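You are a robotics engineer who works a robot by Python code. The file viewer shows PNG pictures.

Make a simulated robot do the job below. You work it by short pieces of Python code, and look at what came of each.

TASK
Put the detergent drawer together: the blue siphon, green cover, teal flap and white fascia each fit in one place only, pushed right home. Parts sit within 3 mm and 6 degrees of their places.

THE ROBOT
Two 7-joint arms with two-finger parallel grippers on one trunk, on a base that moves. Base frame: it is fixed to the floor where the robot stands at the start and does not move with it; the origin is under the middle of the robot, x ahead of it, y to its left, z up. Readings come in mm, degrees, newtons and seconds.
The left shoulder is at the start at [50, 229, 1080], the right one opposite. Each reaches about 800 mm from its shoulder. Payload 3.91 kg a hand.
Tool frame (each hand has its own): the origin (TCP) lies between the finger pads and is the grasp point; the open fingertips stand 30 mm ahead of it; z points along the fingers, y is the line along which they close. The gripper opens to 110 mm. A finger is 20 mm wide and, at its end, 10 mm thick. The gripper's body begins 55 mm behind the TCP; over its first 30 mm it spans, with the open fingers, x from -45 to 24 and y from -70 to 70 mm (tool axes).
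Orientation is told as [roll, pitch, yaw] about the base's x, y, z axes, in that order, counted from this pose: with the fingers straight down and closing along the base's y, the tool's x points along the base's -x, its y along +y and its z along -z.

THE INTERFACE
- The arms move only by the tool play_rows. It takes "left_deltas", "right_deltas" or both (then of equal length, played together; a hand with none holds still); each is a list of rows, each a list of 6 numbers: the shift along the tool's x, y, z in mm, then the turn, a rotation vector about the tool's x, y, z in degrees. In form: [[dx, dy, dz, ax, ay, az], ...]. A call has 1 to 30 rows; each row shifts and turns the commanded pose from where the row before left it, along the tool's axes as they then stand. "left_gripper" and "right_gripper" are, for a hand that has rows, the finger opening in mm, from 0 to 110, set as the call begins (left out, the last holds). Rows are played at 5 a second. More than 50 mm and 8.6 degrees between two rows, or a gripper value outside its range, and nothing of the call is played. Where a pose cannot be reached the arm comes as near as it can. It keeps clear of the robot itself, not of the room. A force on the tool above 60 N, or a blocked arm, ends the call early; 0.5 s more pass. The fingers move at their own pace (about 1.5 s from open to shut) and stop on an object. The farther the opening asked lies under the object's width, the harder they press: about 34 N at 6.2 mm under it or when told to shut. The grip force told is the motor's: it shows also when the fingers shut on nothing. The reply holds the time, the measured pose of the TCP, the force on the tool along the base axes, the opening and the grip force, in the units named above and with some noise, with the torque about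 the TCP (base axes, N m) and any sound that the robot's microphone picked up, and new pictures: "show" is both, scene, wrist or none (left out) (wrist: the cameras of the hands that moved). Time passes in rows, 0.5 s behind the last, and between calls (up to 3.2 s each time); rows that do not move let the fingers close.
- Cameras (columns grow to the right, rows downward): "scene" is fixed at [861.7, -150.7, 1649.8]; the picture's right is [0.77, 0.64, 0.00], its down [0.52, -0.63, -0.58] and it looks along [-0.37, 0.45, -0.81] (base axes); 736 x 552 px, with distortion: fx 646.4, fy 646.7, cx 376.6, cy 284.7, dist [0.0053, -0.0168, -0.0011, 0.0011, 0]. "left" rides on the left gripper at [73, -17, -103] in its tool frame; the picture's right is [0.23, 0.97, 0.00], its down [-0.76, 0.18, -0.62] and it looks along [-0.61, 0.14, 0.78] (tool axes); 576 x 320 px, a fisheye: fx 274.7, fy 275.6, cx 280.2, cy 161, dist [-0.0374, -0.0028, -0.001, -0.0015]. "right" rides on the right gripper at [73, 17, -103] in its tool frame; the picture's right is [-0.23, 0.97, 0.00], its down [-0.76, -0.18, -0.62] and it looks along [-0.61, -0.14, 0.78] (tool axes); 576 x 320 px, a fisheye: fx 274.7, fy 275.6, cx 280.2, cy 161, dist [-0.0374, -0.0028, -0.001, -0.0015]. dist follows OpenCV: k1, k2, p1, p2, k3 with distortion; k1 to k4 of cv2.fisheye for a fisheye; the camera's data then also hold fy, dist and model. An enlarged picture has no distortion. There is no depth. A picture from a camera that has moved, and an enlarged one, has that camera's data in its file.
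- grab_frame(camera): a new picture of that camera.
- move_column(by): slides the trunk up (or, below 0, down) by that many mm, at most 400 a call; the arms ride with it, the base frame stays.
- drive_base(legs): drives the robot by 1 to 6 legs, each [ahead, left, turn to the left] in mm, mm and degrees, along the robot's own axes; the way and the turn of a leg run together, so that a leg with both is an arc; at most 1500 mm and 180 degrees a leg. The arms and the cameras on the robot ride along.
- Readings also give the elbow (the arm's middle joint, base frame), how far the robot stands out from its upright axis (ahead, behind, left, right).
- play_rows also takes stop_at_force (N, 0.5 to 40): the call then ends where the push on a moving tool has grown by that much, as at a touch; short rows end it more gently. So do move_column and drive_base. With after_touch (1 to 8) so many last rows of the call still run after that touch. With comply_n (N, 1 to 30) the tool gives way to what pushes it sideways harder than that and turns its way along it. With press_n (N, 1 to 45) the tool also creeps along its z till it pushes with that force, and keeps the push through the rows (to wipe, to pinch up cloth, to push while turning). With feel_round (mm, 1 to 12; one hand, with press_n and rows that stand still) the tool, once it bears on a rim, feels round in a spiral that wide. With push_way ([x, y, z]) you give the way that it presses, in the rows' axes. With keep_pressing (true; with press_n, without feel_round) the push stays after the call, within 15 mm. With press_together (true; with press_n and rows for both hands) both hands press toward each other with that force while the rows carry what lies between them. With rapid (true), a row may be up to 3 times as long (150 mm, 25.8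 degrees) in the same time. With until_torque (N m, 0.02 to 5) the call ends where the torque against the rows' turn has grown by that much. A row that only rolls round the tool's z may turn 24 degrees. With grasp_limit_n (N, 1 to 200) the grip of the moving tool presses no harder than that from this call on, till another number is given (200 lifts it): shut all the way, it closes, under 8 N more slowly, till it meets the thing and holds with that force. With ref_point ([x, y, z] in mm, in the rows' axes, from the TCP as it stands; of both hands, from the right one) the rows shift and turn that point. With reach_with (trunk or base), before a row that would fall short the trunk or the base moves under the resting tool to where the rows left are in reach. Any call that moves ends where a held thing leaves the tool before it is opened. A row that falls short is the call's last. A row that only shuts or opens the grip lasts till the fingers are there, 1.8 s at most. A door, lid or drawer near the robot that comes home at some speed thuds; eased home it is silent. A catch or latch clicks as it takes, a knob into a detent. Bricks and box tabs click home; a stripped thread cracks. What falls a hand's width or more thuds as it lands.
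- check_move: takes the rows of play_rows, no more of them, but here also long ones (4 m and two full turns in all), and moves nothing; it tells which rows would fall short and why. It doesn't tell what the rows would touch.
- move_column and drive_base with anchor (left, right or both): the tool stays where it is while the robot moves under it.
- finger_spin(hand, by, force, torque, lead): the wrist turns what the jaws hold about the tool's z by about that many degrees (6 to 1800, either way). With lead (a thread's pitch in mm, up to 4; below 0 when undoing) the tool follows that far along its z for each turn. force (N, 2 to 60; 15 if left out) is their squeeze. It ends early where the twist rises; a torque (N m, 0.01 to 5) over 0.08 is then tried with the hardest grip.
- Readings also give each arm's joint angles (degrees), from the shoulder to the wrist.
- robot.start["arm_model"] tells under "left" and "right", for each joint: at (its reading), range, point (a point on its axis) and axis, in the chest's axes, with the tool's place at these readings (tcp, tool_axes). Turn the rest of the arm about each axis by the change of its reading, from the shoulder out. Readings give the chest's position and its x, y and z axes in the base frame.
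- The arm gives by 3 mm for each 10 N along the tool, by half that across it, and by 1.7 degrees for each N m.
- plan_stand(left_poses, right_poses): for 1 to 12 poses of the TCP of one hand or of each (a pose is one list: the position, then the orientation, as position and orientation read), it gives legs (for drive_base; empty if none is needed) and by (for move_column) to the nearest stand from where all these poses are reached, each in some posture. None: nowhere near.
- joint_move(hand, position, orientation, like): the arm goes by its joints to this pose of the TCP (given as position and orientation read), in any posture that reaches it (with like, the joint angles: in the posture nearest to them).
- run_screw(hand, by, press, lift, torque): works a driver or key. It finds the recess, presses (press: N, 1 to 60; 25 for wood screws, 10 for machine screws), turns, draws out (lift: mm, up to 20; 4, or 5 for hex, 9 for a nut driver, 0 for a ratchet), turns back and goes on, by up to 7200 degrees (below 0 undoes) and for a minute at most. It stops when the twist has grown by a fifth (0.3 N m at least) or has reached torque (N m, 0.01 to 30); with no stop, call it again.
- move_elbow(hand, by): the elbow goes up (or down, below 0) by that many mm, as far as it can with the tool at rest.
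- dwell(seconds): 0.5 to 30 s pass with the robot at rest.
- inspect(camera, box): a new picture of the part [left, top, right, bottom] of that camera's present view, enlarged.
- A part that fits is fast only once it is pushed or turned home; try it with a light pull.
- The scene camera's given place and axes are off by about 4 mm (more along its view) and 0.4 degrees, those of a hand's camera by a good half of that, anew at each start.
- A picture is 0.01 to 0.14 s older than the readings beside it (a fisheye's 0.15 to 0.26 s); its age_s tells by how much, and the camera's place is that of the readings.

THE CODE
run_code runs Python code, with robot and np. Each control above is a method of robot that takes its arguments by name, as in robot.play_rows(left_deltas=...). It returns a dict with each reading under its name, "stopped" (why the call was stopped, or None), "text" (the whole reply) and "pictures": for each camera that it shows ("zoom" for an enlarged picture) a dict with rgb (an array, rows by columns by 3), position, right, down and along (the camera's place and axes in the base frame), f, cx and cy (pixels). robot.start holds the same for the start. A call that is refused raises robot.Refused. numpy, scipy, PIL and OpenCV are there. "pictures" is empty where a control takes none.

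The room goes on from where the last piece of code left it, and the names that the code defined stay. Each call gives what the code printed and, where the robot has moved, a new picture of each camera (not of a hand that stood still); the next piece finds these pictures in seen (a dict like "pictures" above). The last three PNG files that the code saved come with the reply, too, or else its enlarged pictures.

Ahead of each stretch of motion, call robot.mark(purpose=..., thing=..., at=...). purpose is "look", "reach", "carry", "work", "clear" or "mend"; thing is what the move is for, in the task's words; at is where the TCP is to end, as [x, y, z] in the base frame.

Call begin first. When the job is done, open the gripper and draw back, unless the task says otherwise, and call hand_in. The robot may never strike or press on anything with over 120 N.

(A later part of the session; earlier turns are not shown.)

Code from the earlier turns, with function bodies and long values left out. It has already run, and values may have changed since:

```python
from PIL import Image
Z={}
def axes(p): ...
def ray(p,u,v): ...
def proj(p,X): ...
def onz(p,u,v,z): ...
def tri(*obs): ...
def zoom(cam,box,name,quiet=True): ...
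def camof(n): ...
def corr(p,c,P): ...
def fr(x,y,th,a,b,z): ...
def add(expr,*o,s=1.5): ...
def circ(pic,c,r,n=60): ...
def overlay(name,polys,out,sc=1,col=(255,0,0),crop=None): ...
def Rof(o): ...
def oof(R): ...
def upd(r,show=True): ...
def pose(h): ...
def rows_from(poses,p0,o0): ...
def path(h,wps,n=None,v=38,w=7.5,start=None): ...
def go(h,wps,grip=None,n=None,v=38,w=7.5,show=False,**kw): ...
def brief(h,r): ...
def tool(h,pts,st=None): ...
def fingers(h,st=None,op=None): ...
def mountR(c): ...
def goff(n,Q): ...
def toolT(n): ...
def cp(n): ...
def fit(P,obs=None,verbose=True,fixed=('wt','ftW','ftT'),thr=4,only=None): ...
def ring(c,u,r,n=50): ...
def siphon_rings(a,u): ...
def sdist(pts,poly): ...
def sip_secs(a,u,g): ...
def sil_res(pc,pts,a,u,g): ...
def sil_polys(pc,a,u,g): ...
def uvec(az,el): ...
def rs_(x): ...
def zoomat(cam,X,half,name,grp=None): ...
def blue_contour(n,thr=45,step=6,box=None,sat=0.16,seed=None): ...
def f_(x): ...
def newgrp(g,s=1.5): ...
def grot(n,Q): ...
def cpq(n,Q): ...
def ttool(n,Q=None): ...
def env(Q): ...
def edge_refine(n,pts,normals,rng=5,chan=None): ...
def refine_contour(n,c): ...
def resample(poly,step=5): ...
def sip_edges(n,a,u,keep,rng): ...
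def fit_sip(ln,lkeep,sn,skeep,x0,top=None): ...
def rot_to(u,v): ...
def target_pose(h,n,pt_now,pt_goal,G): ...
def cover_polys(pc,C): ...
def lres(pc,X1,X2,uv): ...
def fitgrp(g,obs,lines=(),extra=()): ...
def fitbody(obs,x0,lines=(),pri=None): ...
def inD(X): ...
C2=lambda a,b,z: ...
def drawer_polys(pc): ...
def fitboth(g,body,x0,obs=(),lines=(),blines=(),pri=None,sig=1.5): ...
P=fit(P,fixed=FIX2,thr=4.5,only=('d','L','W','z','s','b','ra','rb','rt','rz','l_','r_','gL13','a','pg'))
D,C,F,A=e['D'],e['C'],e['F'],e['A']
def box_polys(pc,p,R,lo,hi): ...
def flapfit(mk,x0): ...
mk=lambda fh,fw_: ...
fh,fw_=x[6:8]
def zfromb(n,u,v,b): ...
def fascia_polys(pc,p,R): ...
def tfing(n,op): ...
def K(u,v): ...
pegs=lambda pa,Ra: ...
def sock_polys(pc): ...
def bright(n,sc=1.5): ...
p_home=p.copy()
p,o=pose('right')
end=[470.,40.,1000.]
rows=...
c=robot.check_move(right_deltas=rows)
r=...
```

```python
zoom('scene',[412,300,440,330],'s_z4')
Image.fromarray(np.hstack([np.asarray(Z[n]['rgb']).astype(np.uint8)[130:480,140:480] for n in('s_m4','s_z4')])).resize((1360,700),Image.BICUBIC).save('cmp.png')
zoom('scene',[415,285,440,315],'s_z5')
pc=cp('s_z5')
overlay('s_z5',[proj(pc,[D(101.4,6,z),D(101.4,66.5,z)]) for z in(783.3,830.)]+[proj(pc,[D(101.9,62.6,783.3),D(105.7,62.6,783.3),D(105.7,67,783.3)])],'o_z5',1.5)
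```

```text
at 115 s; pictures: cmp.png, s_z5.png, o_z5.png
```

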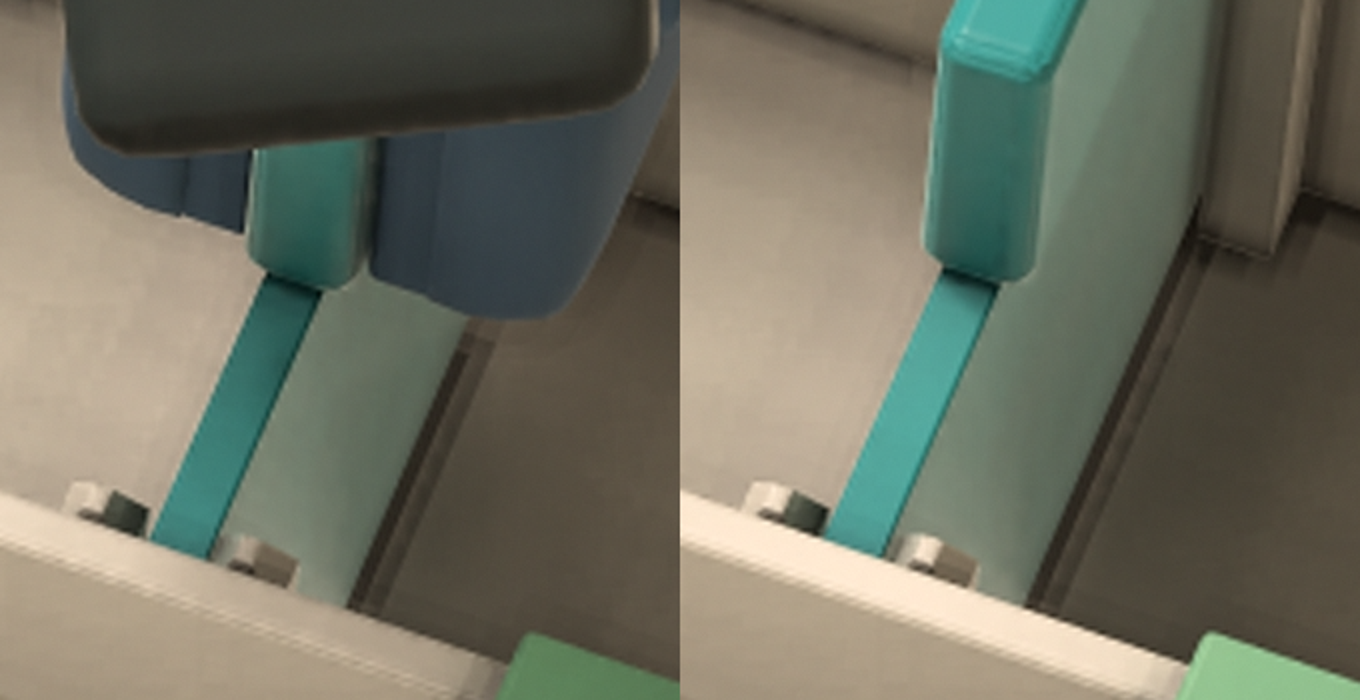

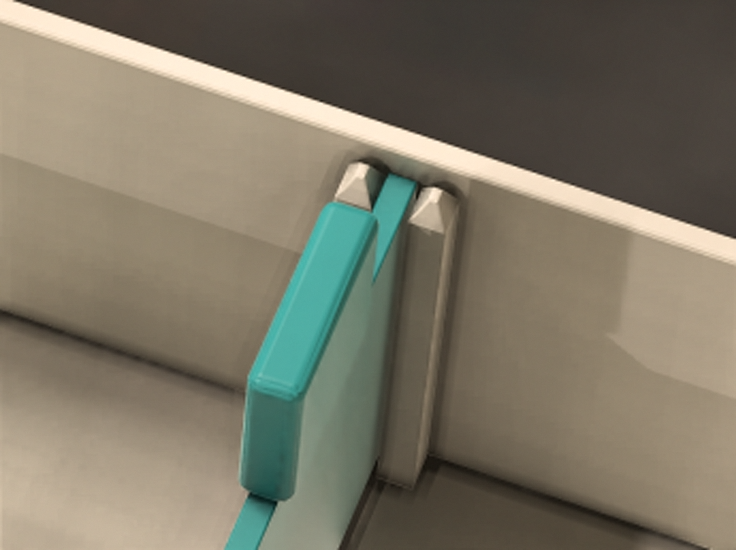

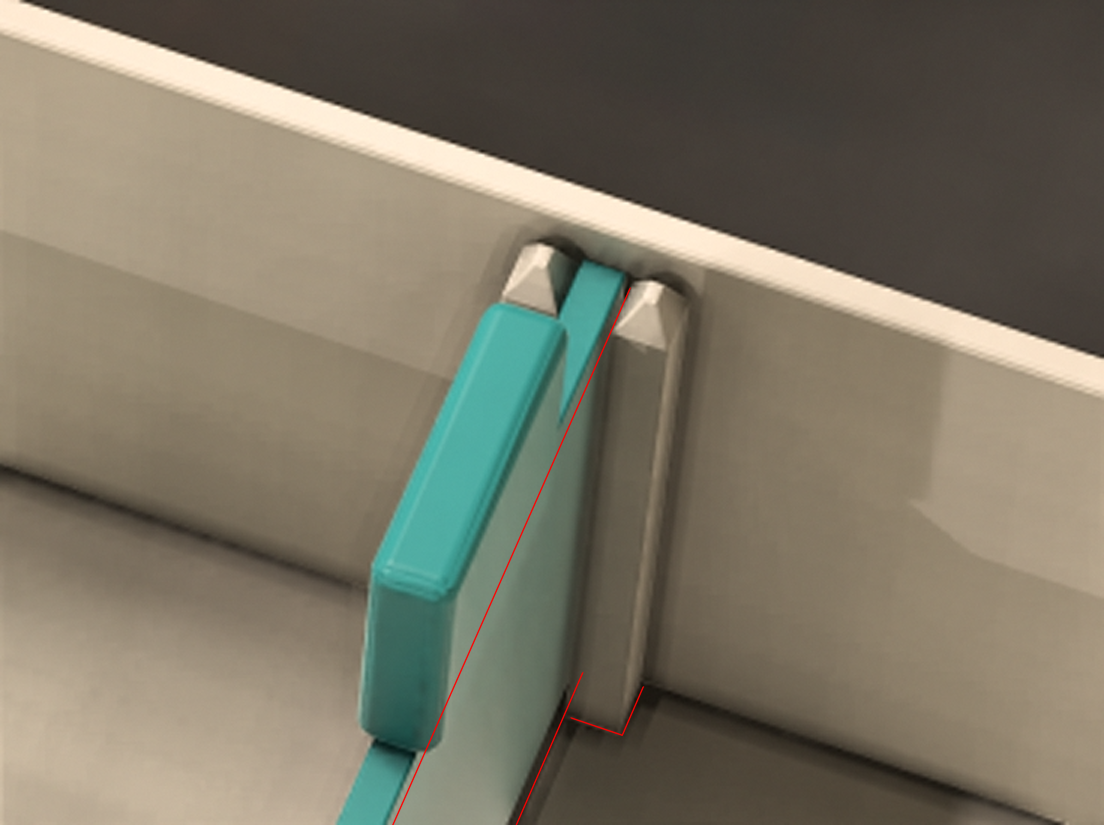

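Request:
hand_in()

```text
Handed in.
```

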